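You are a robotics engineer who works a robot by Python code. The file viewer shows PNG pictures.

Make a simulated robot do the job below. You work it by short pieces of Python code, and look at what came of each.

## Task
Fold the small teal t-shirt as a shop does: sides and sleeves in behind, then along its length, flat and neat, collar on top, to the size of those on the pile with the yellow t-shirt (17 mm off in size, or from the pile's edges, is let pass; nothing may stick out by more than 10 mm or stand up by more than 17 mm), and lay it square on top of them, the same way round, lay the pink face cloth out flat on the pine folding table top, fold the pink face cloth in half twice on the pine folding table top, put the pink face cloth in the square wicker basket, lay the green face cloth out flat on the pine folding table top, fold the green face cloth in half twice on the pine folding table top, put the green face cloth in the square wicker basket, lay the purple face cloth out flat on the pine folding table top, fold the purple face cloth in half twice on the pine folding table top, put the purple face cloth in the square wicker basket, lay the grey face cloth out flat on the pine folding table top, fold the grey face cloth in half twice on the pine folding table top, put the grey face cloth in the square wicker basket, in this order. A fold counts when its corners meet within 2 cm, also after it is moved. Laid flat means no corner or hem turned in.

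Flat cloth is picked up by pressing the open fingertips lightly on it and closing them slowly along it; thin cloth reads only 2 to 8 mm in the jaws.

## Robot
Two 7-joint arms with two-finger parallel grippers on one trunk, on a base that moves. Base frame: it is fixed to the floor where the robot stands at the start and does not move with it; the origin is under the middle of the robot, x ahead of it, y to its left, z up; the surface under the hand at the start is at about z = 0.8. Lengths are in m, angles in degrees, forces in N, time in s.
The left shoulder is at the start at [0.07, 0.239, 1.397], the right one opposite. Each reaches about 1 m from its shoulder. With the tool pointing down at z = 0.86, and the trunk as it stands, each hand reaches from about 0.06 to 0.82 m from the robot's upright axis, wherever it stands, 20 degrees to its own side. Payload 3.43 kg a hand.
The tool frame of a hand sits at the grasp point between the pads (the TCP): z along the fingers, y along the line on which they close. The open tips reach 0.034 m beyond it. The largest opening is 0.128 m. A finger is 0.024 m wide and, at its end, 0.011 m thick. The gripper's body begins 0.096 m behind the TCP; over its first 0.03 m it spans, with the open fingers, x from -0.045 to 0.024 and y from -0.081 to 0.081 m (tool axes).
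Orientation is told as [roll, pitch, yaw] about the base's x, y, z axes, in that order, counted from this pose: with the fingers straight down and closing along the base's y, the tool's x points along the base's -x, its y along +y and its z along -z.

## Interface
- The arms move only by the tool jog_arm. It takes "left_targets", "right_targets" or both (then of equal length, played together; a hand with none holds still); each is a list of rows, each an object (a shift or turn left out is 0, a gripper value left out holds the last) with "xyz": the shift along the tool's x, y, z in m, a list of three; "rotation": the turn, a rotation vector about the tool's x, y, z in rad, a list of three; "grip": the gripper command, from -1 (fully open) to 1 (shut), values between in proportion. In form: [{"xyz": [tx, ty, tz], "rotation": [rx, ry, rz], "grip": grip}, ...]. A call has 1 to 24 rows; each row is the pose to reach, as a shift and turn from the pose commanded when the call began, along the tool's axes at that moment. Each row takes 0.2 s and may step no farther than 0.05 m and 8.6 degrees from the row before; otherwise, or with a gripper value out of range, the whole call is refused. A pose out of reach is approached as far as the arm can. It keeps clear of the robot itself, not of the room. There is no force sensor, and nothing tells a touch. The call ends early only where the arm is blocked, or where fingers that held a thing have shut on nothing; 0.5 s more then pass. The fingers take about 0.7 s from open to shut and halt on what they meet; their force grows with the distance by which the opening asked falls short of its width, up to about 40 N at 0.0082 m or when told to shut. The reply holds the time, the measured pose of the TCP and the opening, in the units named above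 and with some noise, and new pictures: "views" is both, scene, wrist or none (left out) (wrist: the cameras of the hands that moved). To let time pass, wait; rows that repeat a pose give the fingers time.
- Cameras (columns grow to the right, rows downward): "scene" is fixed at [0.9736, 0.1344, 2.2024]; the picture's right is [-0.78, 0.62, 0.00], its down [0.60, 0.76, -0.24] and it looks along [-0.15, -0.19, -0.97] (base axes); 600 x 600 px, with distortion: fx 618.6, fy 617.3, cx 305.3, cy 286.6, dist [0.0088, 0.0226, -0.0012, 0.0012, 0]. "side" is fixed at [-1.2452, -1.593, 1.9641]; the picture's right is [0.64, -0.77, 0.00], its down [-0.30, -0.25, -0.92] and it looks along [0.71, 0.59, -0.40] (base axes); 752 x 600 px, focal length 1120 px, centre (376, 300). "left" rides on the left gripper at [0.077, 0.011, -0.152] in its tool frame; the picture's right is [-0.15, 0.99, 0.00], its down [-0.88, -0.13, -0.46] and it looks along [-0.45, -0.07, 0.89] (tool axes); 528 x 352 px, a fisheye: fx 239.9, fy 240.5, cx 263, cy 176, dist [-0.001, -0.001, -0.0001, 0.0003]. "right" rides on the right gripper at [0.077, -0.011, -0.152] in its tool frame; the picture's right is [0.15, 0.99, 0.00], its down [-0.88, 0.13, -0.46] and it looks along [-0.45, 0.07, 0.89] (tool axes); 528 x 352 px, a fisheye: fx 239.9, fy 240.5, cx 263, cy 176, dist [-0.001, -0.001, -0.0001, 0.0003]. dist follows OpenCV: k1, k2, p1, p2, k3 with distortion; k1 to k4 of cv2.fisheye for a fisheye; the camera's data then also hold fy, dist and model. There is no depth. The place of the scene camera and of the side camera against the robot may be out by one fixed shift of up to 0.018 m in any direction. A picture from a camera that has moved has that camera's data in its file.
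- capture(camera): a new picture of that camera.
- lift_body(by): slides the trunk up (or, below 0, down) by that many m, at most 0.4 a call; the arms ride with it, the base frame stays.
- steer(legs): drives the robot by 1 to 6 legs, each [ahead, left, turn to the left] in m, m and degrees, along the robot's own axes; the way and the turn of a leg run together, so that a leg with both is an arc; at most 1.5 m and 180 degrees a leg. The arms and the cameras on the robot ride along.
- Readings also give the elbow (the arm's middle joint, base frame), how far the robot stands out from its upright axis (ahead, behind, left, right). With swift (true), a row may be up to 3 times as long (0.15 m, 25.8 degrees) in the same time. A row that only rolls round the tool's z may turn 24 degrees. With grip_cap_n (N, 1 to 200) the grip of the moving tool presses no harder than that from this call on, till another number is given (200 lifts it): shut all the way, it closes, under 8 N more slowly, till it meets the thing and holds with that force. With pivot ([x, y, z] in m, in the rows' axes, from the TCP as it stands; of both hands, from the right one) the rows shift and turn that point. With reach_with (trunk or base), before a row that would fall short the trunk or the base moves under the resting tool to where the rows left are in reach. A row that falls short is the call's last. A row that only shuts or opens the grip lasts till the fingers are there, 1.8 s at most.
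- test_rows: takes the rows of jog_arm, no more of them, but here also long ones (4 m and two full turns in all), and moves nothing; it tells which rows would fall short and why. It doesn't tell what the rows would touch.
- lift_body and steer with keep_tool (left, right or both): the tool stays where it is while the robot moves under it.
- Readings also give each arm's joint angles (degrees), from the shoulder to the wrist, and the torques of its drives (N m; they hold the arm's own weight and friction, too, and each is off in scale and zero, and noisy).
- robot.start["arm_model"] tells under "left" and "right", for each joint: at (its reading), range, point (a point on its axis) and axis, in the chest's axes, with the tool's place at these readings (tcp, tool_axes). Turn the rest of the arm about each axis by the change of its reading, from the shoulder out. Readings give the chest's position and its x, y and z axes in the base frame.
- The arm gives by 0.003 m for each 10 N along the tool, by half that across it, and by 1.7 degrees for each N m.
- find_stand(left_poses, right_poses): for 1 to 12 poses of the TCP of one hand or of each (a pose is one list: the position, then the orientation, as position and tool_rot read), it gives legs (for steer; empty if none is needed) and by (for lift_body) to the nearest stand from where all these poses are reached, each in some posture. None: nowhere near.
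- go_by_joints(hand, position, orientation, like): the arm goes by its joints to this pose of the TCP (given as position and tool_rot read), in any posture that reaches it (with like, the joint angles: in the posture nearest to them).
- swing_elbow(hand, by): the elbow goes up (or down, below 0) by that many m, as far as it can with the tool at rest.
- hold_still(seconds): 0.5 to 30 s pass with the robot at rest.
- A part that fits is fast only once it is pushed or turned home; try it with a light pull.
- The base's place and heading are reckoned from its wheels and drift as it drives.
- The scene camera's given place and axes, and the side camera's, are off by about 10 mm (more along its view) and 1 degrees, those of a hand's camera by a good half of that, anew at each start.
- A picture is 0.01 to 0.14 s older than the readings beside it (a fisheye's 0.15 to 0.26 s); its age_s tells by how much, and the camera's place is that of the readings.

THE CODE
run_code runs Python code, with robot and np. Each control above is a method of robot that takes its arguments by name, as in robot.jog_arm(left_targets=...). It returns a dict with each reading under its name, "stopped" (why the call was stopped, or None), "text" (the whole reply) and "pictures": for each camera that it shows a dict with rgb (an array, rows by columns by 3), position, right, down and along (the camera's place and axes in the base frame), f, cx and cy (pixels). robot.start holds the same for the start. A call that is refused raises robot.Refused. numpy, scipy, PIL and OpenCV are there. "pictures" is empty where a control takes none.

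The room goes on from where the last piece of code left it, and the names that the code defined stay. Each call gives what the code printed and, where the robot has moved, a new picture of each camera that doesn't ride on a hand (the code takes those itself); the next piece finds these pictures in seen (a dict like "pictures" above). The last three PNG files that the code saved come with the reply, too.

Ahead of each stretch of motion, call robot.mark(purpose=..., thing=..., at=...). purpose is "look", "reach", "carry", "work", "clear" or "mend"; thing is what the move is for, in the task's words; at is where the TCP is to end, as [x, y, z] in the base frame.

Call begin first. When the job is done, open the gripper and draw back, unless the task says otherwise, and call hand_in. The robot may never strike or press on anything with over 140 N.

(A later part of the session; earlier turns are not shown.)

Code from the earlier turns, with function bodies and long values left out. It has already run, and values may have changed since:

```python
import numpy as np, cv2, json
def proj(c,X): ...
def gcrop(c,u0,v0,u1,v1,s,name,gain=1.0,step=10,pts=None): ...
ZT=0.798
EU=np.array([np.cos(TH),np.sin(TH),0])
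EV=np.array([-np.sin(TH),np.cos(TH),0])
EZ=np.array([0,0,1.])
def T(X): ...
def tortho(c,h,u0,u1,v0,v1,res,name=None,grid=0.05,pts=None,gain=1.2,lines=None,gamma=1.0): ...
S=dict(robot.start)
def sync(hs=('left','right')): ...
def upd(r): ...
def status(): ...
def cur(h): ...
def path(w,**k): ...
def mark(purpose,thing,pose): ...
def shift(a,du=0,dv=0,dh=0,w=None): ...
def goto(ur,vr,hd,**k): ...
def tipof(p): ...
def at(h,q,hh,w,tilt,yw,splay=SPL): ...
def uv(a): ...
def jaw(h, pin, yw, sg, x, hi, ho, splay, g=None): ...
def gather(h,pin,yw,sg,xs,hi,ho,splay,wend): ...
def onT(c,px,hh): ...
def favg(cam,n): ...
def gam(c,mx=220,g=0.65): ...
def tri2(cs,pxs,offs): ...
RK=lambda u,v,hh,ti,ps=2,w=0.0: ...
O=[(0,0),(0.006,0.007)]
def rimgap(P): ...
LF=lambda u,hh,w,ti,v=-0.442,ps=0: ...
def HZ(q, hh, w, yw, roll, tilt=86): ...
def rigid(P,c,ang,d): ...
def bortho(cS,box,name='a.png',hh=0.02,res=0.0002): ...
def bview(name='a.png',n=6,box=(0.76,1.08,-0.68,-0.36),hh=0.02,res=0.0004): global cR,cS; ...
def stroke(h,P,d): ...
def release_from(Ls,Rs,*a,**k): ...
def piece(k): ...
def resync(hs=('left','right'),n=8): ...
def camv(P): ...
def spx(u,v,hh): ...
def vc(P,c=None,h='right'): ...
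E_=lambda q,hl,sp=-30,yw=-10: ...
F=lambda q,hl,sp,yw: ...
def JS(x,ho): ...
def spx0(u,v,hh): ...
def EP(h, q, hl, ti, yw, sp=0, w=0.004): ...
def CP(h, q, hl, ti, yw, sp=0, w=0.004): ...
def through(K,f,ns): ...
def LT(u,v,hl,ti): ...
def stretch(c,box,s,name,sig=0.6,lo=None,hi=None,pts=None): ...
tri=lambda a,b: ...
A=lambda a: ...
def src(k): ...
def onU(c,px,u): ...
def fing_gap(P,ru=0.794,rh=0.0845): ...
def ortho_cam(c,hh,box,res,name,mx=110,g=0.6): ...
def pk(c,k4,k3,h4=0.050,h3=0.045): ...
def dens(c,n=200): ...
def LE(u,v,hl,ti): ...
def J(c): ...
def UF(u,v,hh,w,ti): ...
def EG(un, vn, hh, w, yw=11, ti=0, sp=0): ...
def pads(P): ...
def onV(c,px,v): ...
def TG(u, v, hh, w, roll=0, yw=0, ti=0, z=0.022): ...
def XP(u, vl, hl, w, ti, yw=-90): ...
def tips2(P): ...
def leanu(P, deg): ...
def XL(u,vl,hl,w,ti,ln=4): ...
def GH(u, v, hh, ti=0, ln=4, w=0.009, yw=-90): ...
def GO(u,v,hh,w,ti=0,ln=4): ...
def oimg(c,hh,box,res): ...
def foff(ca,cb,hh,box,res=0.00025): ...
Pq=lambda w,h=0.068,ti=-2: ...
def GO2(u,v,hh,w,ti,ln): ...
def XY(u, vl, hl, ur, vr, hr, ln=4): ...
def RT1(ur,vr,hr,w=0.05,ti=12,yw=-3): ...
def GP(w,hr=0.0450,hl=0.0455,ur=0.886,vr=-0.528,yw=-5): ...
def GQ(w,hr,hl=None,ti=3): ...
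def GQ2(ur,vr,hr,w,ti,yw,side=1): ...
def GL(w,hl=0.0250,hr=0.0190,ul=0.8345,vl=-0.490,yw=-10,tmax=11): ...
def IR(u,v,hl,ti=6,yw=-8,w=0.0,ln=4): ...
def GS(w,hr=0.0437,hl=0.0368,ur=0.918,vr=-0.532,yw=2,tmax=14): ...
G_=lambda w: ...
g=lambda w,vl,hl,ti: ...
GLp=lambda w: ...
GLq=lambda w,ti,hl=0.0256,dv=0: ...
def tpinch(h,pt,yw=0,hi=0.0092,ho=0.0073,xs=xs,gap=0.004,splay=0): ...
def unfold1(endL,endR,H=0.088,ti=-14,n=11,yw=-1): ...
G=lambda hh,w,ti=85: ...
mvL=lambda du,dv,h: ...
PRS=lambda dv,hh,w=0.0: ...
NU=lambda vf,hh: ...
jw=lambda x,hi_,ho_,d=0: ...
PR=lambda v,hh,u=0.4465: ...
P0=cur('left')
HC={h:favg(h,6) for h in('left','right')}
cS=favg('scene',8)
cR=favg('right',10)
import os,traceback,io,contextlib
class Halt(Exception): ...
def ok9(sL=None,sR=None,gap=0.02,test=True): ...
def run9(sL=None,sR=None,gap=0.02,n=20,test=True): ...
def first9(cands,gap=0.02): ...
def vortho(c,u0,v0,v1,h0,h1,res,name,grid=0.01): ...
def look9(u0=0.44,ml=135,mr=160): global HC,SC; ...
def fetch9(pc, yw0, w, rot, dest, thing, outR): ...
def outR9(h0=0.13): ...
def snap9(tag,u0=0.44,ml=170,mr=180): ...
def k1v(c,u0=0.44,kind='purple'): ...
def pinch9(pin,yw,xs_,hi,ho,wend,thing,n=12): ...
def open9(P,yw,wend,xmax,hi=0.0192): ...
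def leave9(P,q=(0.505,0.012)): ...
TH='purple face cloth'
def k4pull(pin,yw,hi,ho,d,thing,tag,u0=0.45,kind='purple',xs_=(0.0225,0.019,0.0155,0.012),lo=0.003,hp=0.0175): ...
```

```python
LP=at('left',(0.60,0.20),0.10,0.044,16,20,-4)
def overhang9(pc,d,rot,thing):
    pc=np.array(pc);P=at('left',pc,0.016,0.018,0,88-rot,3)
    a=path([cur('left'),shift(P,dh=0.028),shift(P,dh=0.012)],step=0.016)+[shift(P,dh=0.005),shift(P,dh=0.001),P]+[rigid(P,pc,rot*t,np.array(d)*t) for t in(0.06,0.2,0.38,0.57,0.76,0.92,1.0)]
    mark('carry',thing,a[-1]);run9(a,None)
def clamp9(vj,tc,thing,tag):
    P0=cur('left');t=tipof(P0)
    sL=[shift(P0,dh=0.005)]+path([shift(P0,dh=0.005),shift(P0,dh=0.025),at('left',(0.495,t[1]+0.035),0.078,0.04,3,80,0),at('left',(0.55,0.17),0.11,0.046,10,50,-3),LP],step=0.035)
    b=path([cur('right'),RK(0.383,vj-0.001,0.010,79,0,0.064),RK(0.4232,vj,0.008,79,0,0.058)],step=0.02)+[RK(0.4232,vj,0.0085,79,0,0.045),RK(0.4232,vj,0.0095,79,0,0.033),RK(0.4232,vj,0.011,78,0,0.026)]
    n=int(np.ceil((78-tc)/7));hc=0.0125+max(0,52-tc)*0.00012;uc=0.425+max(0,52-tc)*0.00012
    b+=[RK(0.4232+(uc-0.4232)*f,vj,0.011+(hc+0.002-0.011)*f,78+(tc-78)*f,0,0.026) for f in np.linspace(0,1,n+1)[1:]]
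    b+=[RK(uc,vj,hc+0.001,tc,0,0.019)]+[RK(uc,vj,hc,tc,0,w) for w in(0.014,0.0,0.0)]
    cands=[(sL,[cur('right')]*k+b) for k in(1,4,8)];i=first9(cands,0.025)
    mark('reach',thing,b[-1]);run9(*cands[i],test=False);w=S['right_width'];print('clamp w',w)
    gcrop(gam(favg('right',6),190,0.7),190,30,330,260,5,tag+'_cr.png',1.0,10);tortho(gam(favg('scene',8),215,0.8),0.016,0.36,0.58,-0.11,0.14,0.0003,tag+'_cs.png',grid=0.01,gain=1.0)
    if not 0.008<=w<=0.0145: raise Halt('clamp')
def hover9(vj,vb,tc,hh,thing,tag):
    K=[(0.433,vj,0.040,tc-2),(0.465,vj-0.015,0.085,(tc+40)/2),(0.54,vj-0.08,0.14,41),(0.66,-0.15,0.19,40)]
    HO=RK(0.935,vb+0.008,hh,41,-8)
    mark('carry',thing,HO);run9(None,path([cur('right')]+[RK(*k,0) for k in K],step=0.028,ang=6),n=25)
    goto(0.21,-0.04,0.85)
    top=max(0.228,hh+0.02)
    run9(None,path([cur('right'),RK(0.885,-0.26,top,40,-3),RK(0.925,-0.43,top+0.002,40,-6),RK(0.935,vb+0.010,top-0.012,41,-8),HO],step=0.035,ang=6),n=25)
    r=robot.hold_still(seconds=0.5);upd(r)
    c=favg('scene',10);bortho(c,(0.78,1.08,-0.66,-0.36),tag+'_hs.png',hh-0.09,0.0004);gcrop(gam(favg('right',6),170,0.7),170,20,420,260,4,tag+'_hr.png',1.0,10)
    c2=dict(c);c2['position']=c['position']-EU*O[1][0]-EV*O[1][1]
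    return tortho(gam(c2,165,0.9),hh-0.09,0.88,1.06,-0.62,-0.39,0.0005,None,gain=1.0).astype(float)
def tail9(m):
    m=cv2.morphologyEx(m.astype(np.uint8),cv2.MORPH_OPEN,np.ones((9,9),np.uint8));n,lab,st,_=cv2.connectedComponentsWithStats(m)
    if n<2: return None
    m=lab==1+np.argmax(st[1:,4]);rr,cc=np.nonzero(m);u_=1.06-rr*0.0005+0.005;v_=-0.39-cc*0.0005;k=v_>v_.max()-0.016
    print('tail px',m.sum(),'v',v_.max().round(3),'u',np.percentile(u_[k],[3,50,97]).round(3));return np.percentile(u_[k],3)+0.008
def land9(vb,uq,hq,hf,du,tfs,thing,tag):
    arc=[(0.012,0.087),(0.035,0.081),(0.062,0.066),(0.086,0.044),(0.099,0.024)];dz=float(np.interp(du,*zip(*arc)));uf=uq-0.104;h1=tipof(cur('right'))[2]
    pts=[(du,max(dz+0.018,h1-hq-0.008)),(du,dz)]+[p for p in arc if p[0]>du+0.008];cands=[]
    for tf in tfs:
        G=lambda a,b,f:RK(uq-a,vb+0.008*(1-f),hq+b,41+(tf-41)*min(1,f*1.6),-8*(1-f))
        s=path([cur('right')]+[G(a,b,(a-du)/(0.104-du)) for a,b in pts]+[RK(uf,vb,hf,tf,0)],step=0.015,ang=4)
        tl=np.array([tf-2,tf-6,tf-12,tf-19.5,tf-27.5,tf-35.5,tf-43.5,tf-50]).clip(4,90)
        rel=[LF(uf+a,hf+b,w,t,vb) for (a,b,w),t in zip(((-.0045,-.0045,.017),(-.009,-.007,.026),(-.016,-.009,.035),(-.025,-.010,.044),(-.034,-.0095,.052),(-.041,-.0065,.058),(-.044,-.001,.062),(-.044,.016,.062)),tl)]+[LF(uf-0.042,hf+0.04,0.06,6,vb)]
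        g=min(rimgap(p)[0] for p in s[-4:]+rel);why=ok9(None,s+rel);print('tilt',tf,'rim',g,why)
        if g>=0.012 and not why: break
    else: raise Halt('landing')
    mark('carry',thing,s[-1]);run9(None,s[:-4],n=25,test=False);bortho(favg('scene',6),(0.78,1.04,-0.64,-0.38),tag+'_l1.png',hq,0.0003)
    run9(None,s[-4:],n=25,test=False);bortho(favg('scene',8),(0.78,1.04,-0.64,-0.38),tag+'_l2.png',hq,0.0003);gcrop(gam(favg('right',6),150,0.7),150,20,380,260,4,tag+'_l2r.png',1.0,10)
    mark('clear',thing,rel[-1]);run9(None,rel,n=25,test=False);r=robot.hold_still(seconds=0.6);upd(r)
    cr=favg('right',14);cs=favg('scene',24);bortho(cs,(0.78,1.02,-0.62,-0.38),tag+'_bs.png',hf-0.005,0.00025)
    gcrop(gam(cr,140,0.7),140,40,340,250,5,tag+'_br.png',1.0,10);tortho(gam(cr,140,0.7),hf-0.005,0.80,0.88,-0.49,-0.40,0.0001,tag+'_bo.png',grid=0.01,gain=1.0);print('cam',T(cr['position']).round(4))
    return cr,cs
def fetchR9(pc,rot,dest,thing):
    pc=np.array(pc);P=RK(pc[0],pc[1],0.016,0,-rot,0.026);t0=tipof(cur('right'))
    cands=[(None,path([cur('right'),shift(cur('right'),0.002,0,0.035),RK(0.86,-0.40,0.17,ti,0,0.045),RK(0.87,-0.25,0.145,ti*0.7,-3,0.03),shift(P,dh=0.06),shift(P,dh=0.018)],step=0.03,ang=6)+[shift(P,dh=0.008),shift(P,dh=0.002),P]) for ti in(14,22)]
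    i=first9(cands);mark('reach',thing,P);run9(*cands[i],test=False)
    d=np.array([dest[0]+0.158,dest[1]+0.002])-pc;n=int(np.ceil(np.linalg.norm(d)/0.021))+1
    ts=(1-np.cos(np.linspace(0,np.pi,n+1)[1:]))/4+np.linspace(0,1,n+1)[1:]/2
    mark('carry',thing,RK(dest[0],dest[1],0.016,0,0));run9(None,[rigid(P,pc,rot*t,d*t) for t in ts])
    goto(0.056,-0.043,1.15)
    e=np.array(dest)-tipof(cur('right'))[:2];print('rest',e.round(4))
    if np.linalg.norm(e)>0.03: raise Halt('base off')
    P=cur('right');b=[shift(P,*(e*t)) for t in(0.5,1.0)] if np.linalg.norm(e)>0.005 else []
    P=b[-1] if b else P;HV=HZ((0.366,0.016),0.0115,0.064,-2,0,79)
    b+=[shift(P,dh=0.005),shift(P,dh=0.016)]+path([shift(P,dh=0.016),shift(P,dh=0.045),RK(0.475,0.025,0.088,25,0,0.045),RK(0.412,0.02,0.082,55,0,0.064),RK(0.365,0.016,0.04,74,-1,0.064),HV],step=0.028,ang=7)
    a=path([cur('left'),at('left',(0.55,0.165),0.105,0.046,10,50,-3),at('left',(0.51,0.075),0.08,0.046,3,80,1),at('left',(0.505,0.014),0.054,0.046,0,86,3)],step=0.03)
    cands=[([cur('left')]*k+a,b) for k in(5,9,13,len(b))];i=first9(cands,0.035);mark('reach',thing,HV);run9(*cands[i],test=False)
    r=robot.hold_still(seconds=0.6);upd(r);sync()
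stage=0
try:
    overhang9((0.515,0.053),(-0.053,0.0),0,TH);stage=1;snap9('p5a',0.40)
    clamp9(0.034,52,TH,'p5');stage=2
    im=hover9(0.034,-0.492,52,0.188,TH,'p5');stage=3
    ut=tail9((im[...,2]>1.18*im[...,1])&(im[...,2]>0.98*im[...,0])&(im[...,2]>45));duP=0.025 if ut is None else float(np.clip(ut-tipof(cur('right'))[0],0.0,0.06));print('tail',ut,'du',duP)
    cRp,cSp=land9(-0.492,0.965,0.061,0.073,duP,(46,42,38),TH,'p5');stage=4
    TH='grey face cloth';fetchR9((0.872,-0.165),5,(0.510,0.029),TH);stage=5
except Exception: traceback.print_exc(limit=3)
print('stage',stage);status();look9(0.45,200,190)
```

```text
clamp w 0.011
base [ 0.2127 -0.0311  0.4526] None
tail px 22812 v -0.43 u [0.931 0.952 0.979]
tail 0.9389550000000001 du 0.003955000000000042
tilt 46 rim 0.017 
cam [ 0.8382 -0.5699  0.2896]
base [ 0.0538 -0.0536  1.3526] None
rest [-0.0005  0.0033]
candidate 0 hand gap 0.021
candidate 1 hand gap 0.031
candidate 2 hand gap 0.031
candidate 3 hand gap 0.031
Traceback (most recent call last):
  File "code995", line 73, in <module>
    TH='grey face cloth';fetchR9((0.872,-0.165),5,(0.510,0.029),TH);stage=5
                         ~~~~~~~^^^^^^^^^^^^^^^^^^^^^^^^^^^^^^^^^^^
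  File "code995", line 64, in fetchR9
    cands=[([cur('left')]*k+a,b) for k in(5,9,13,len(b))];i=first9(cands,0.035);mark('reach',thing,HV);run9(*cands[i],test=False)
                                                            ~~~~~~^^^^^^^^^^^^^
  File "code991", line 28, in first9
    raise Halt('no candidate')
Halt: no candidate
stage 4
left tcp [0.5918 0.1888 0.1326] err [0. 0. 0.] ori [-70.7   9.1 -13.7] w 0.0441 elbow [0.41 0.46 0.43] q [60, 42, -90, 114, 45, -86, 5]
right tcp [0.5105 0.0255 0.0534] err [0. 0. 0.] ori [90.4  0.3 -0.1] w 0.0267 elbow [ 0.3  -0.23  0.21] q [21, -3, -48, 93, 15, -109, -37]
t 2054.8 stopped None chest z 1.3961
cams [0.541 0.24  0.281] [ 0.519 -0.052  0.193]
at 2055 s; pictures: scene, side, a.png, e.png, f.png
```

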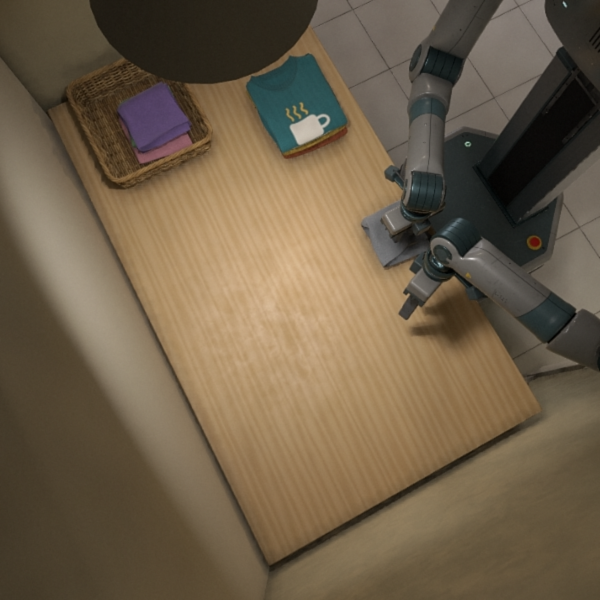

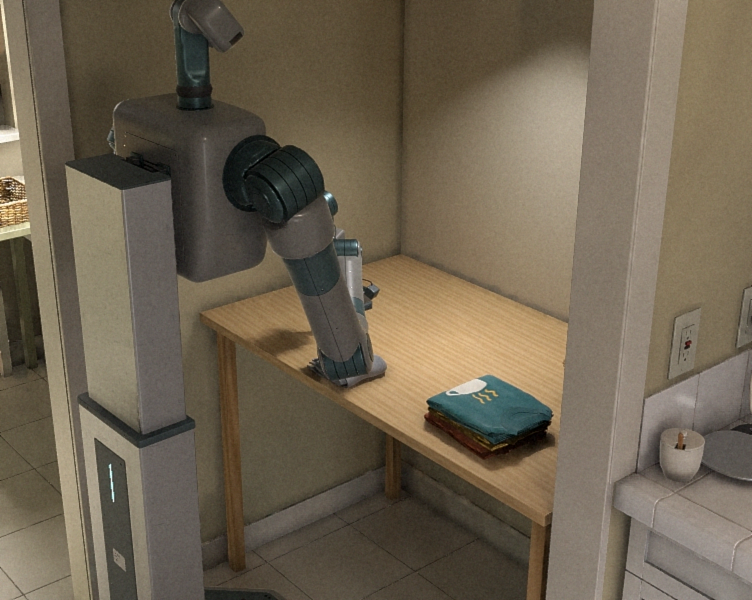

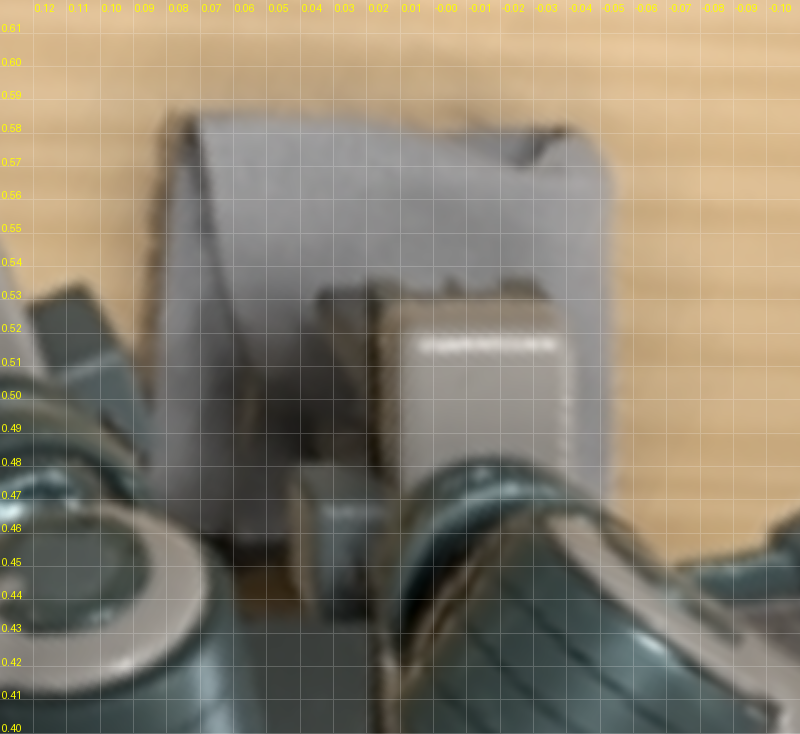

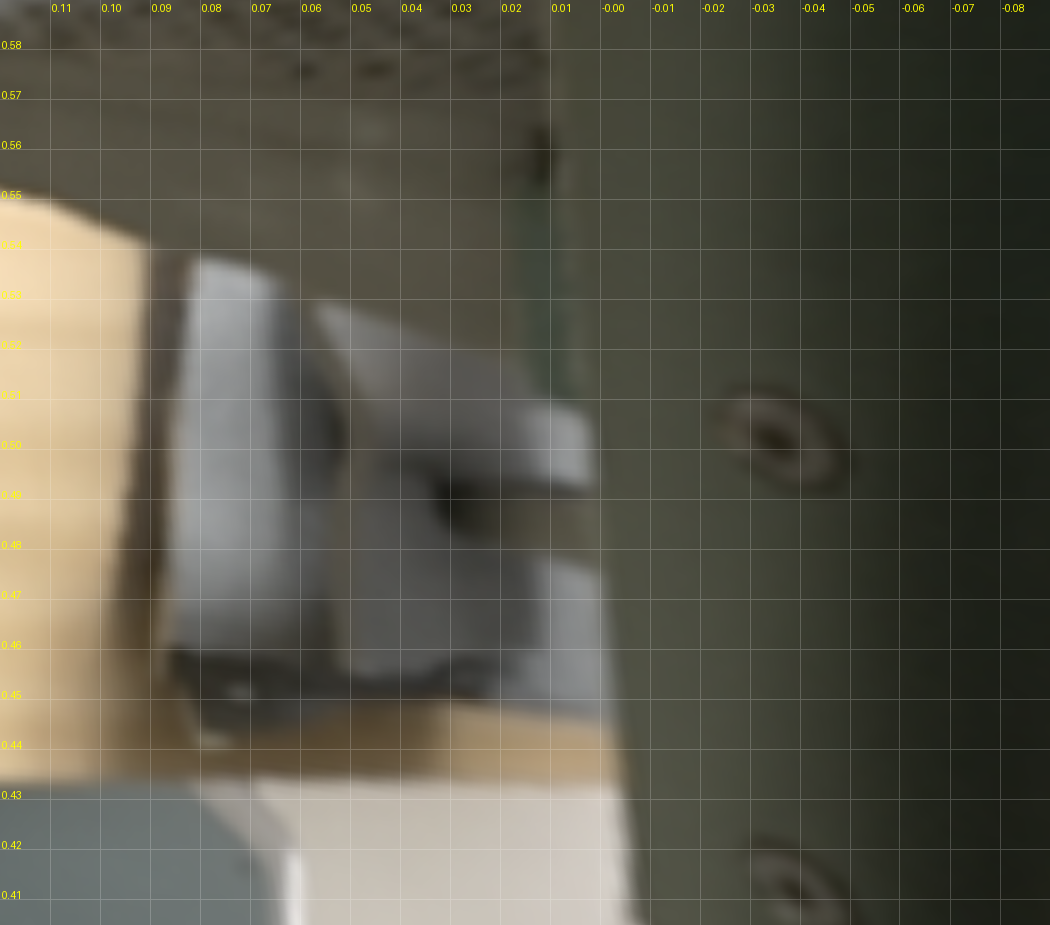

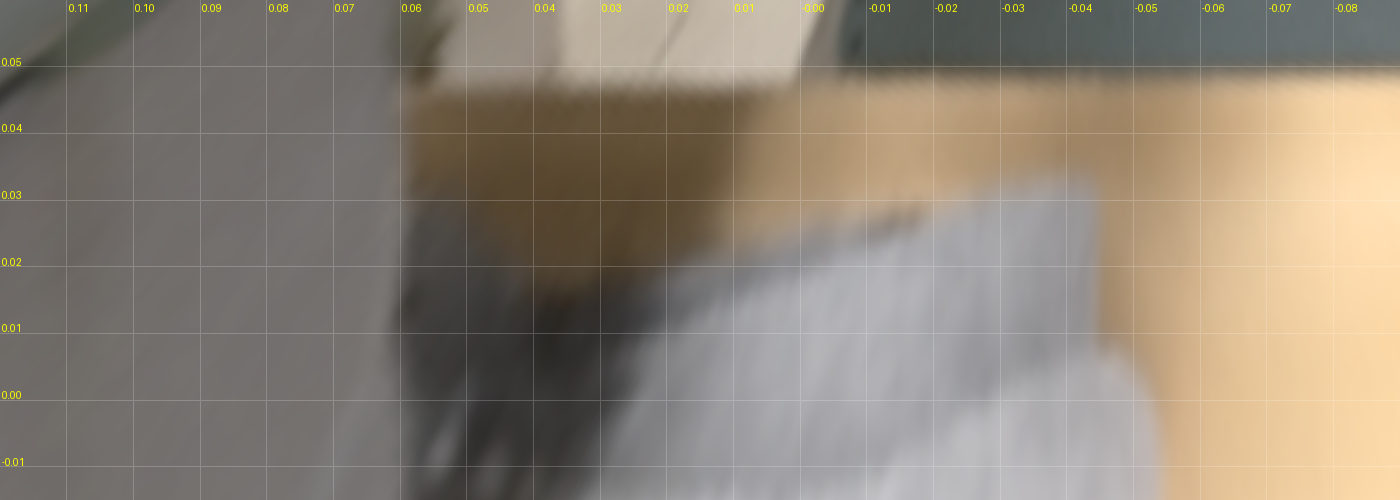

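View /workdir/runs/start0/p5_bs.png

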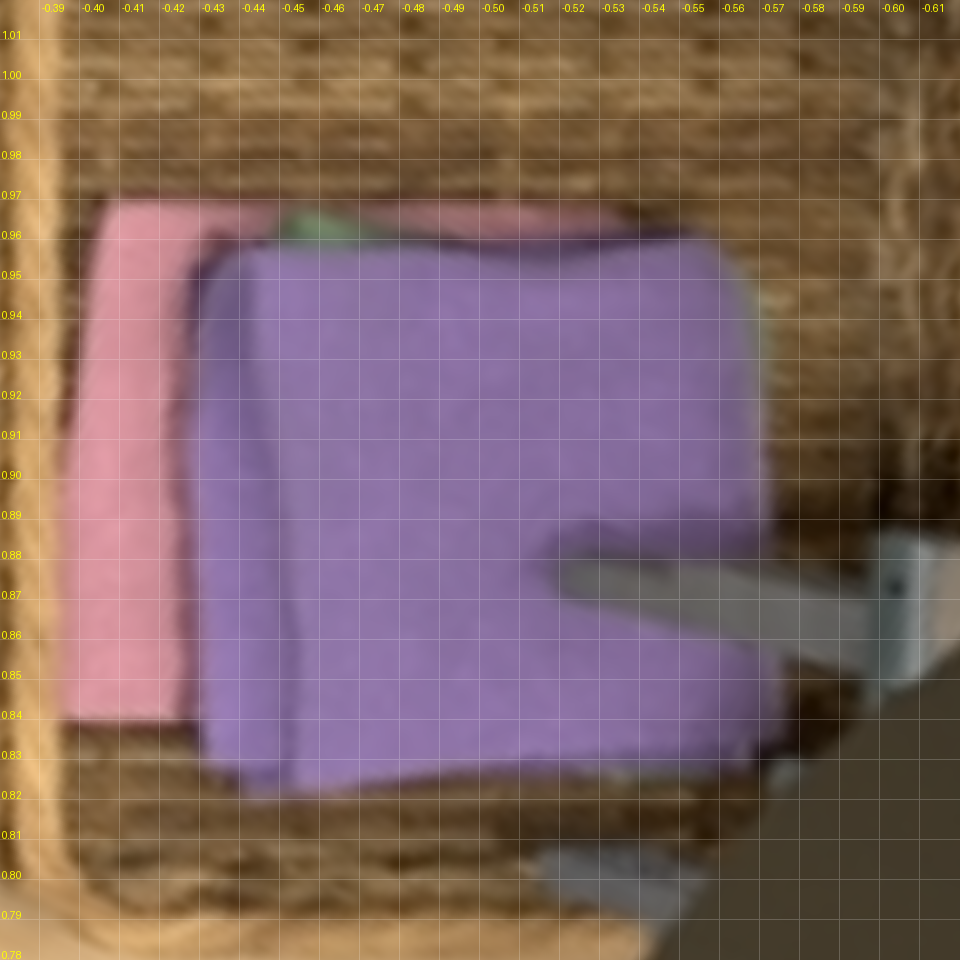

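View /workdir/runs/start0/p5_br.png

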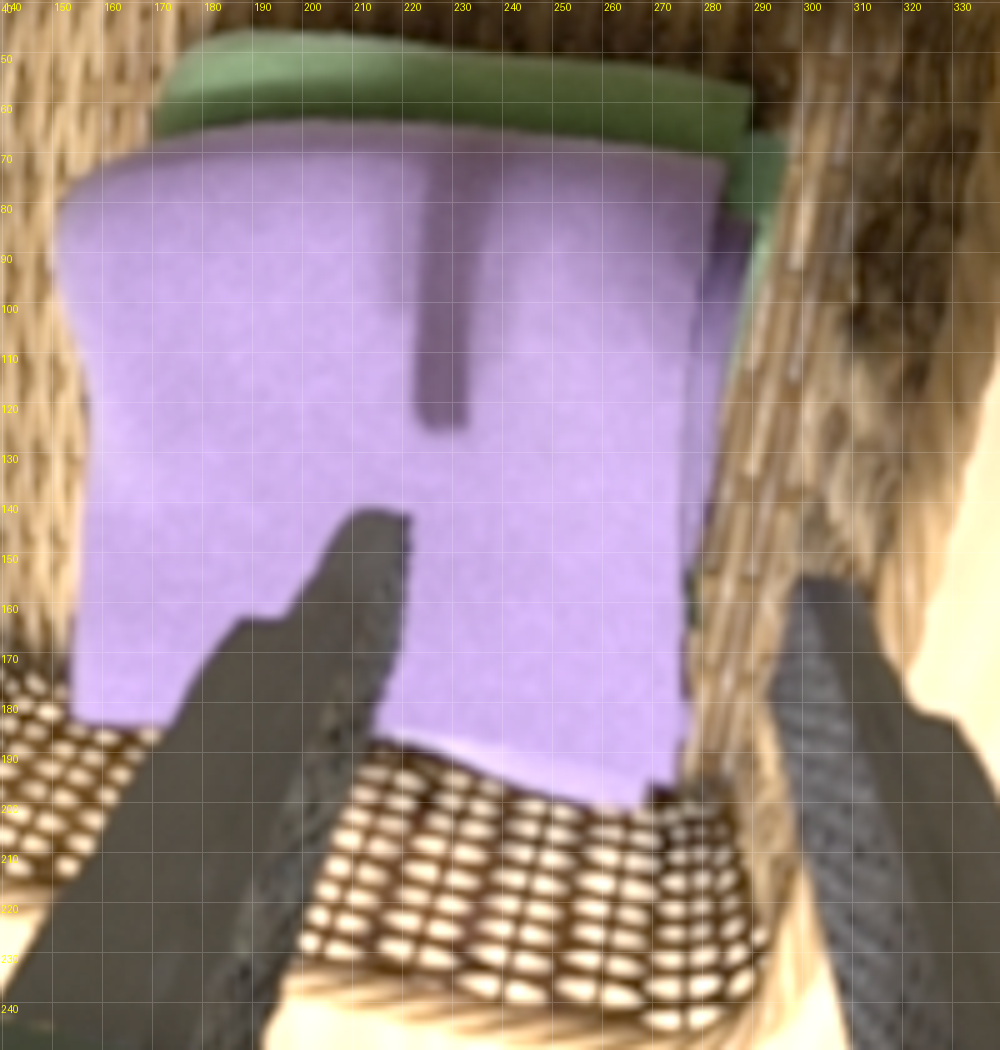

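View /workdir/runs/start0/p5_bo.png

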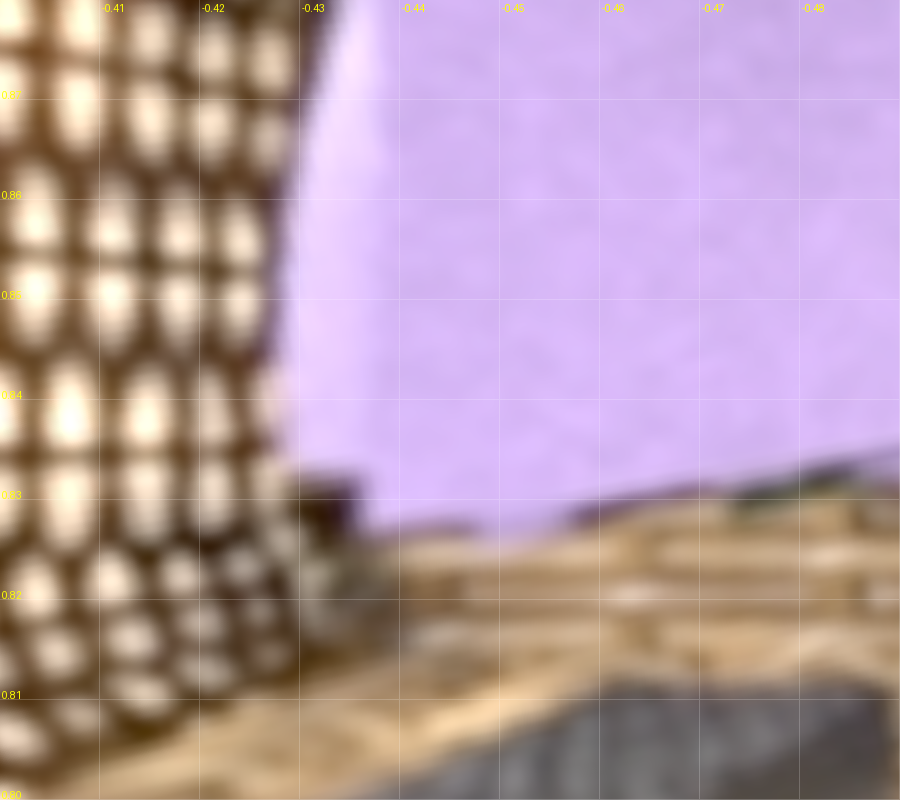

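View /workdir/runs/start0/p5_hs.png

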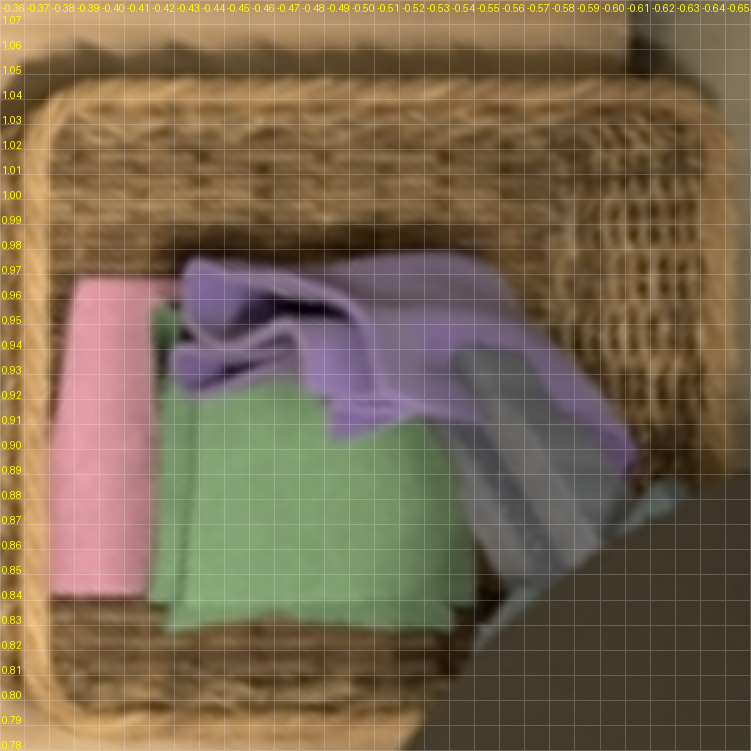

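View /workdir/runs/start0/p5_l2.png

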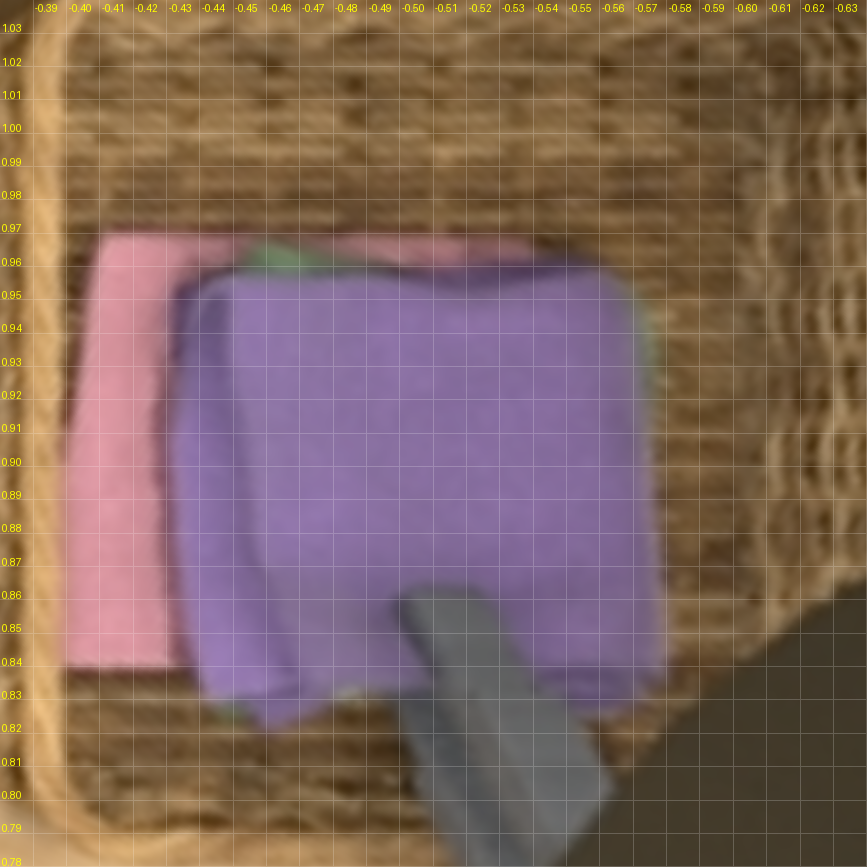

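View /workdir/runs/start0/p5_cr.png

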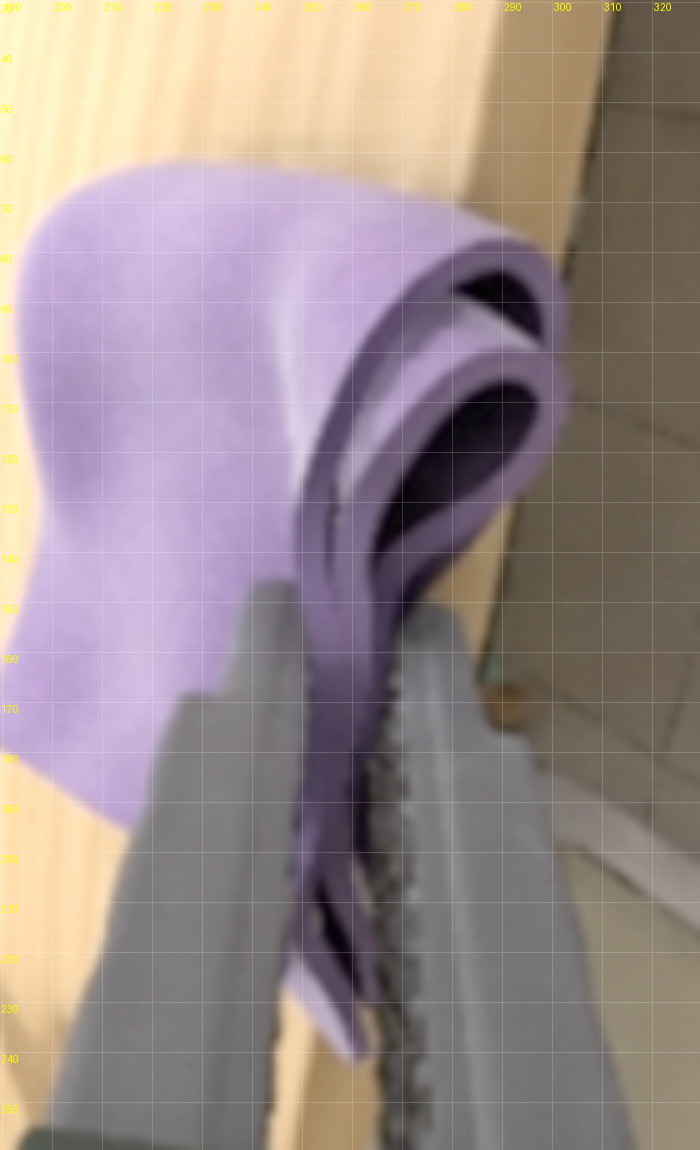

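```python
try:
    P=cur('right');HV=HZ((0.366,0.016),0.0115,0.064,-2,0,79)
    b=[shift(P,dh=0.006),shift(P,dh=0.017)]+path([shift(P,dh=0.017),shift(P,dh=0.045),RK(0.475,0.02,0.088,25,0,0.045),RK(0.412,0.016,0.082,55,0,0.064),RK(0.365,0.016,0.04,74,-1,0.064),HV],step=0.028,ang=7)
    a=path([cur('left'),at('left',(0.55,0.165),0.105,0.046,10,50,-3),at('left',(0.51,0.075),0.08,0.046,3,80,1),at('left',(0.497,0.03),0.054,0.040,0,86,3)],step=0.03)
    cands=[([cur('left')]*k+a,b) for k in(9,13,len(b))];i=first9(cands,0.024);mark('reach',TH,HV);run9(*cands[i],test=False)
    r=robot.hold_still(seconds=0.5);upd(r);status();sync()
    c_={h:favg(h,12) for h in('left','right')}
    tortho(gam(c_['left'],190,0.75),0.014,0.405,0.59,-0.09,0.12,0.0002,'y6_top.png',grid=0.01,gain=1.0);vortho(gam(c_['right'],190,0.7),0.45,-0.09,0.12,-0.015,0.06,0.00015,'y6_side.png')
    print('cams',T(c_['left']['position']).round(3),T(c_['right']['position']).round(3))
    k4pull((0.481,0.040),90,0.0198,[0.0190,0.0189,0.0188,0.0189,0.0191],(-0.002,0.021),TH,'y6',xs_=(0.026,0.0225,0.019,0.0155,0.012),lo=0.002,hp=0.018)
except Exception: traceback.print_exc(limit=3)
status();look9(0.45,190,190)
```

```text
left tcp [0.4959 0.0296 0.0877] err [ 0.6 -0.6 -0.3] ori [-4.  -0.  -2.9] w 0.0409 elbow [0.39 0.35 0.31] q [42, 26, -76, 113, 44, -96, 74]
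right tcp [0.3335 0.0165 0.0175] err [ 0.9 -0.6 -0.5] ori [ 89.6  -2.  -78.9] w 0.0638 elbow [ 0.14 -0.3   0.17] q [1, 5, -95, 82, -77, -96, 14]
t 2060.6 stopped None chest z 1.3965
cams [0.414 0.047 0.23 ] [ 0.195 -0.056  0.052]
pinch w 0.0046
pull [0. 0.]
Traceback (most recent call last):
  File "code996", line 10, in <module>
    k4pull((0.481,0.040),90,0.0198,[0.0190,0.0189,0.0188,0.0189,0.0191],(-0.002,0.021),TH,'y6',xs_=(0.026,0.0225,0.019,0.0155,0.012),lo=0.002,hp=0.018)
    ~~~~~~^^^^^^^^^^^^^^^^^^^^^^^^^^^^^^^^^^^^^^^^^^^^^^^^^^^^^^^^^^^^^^^^^^^^^^^^^^^^^^^^^^^^^^^^^^^^^^^^^^^^^^^^^^^^^^^^^^^^^^^^^^^^^^^^^^^^^^^^^^^^^
  File "code994", line 18, in k4pull
    run9([J(0,0.014,hi+0.0005,0.002),J(0,0.024,hi+0.0005,0.003),J(0,0.032,hi+0.0008,0.003)],None);snap9(tag+'c',u0)
    ~~~~^^^^^^^^^^^^^^^^^^^^^^^^^^^^^^^^^^^^^^^^^^^^^^^^^^^^^^^^^^^^^^^^^^^^^^^^^^^^^^^^^^^^^^^^^
  File "code991", line 20, in run9
    r=play(sL,sR,grip_cap_n=n)
Refused: row 1 steps farther than a row can; nothing moved
left tcp [0.4797 0.0443 0.0567] err [0.5 0.8 2.6] ori [ 0.4 -3.5 -3.2] w 0.0046 elbow [0.35 0.38 0.29] q [37, 29, -75, 114, 41, -90, 75]
right tcp [0.3333 0.0165 0.0172] err [-0.2 -0.  -0.3] ori [ 89.6  -2.  -78.9] w 0.0638 elbow [ 0.14 -0.3   0.17] q [1, 5, -95, 82, -76, -96, 14]
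t 2064.8 stopped None chest z 1.3966
cams [0.396 0.064 0.197] [ 0.194 -0.056  0.052]
at 2065 s; pictures: scene, side, a.png, e.png, f.png
```

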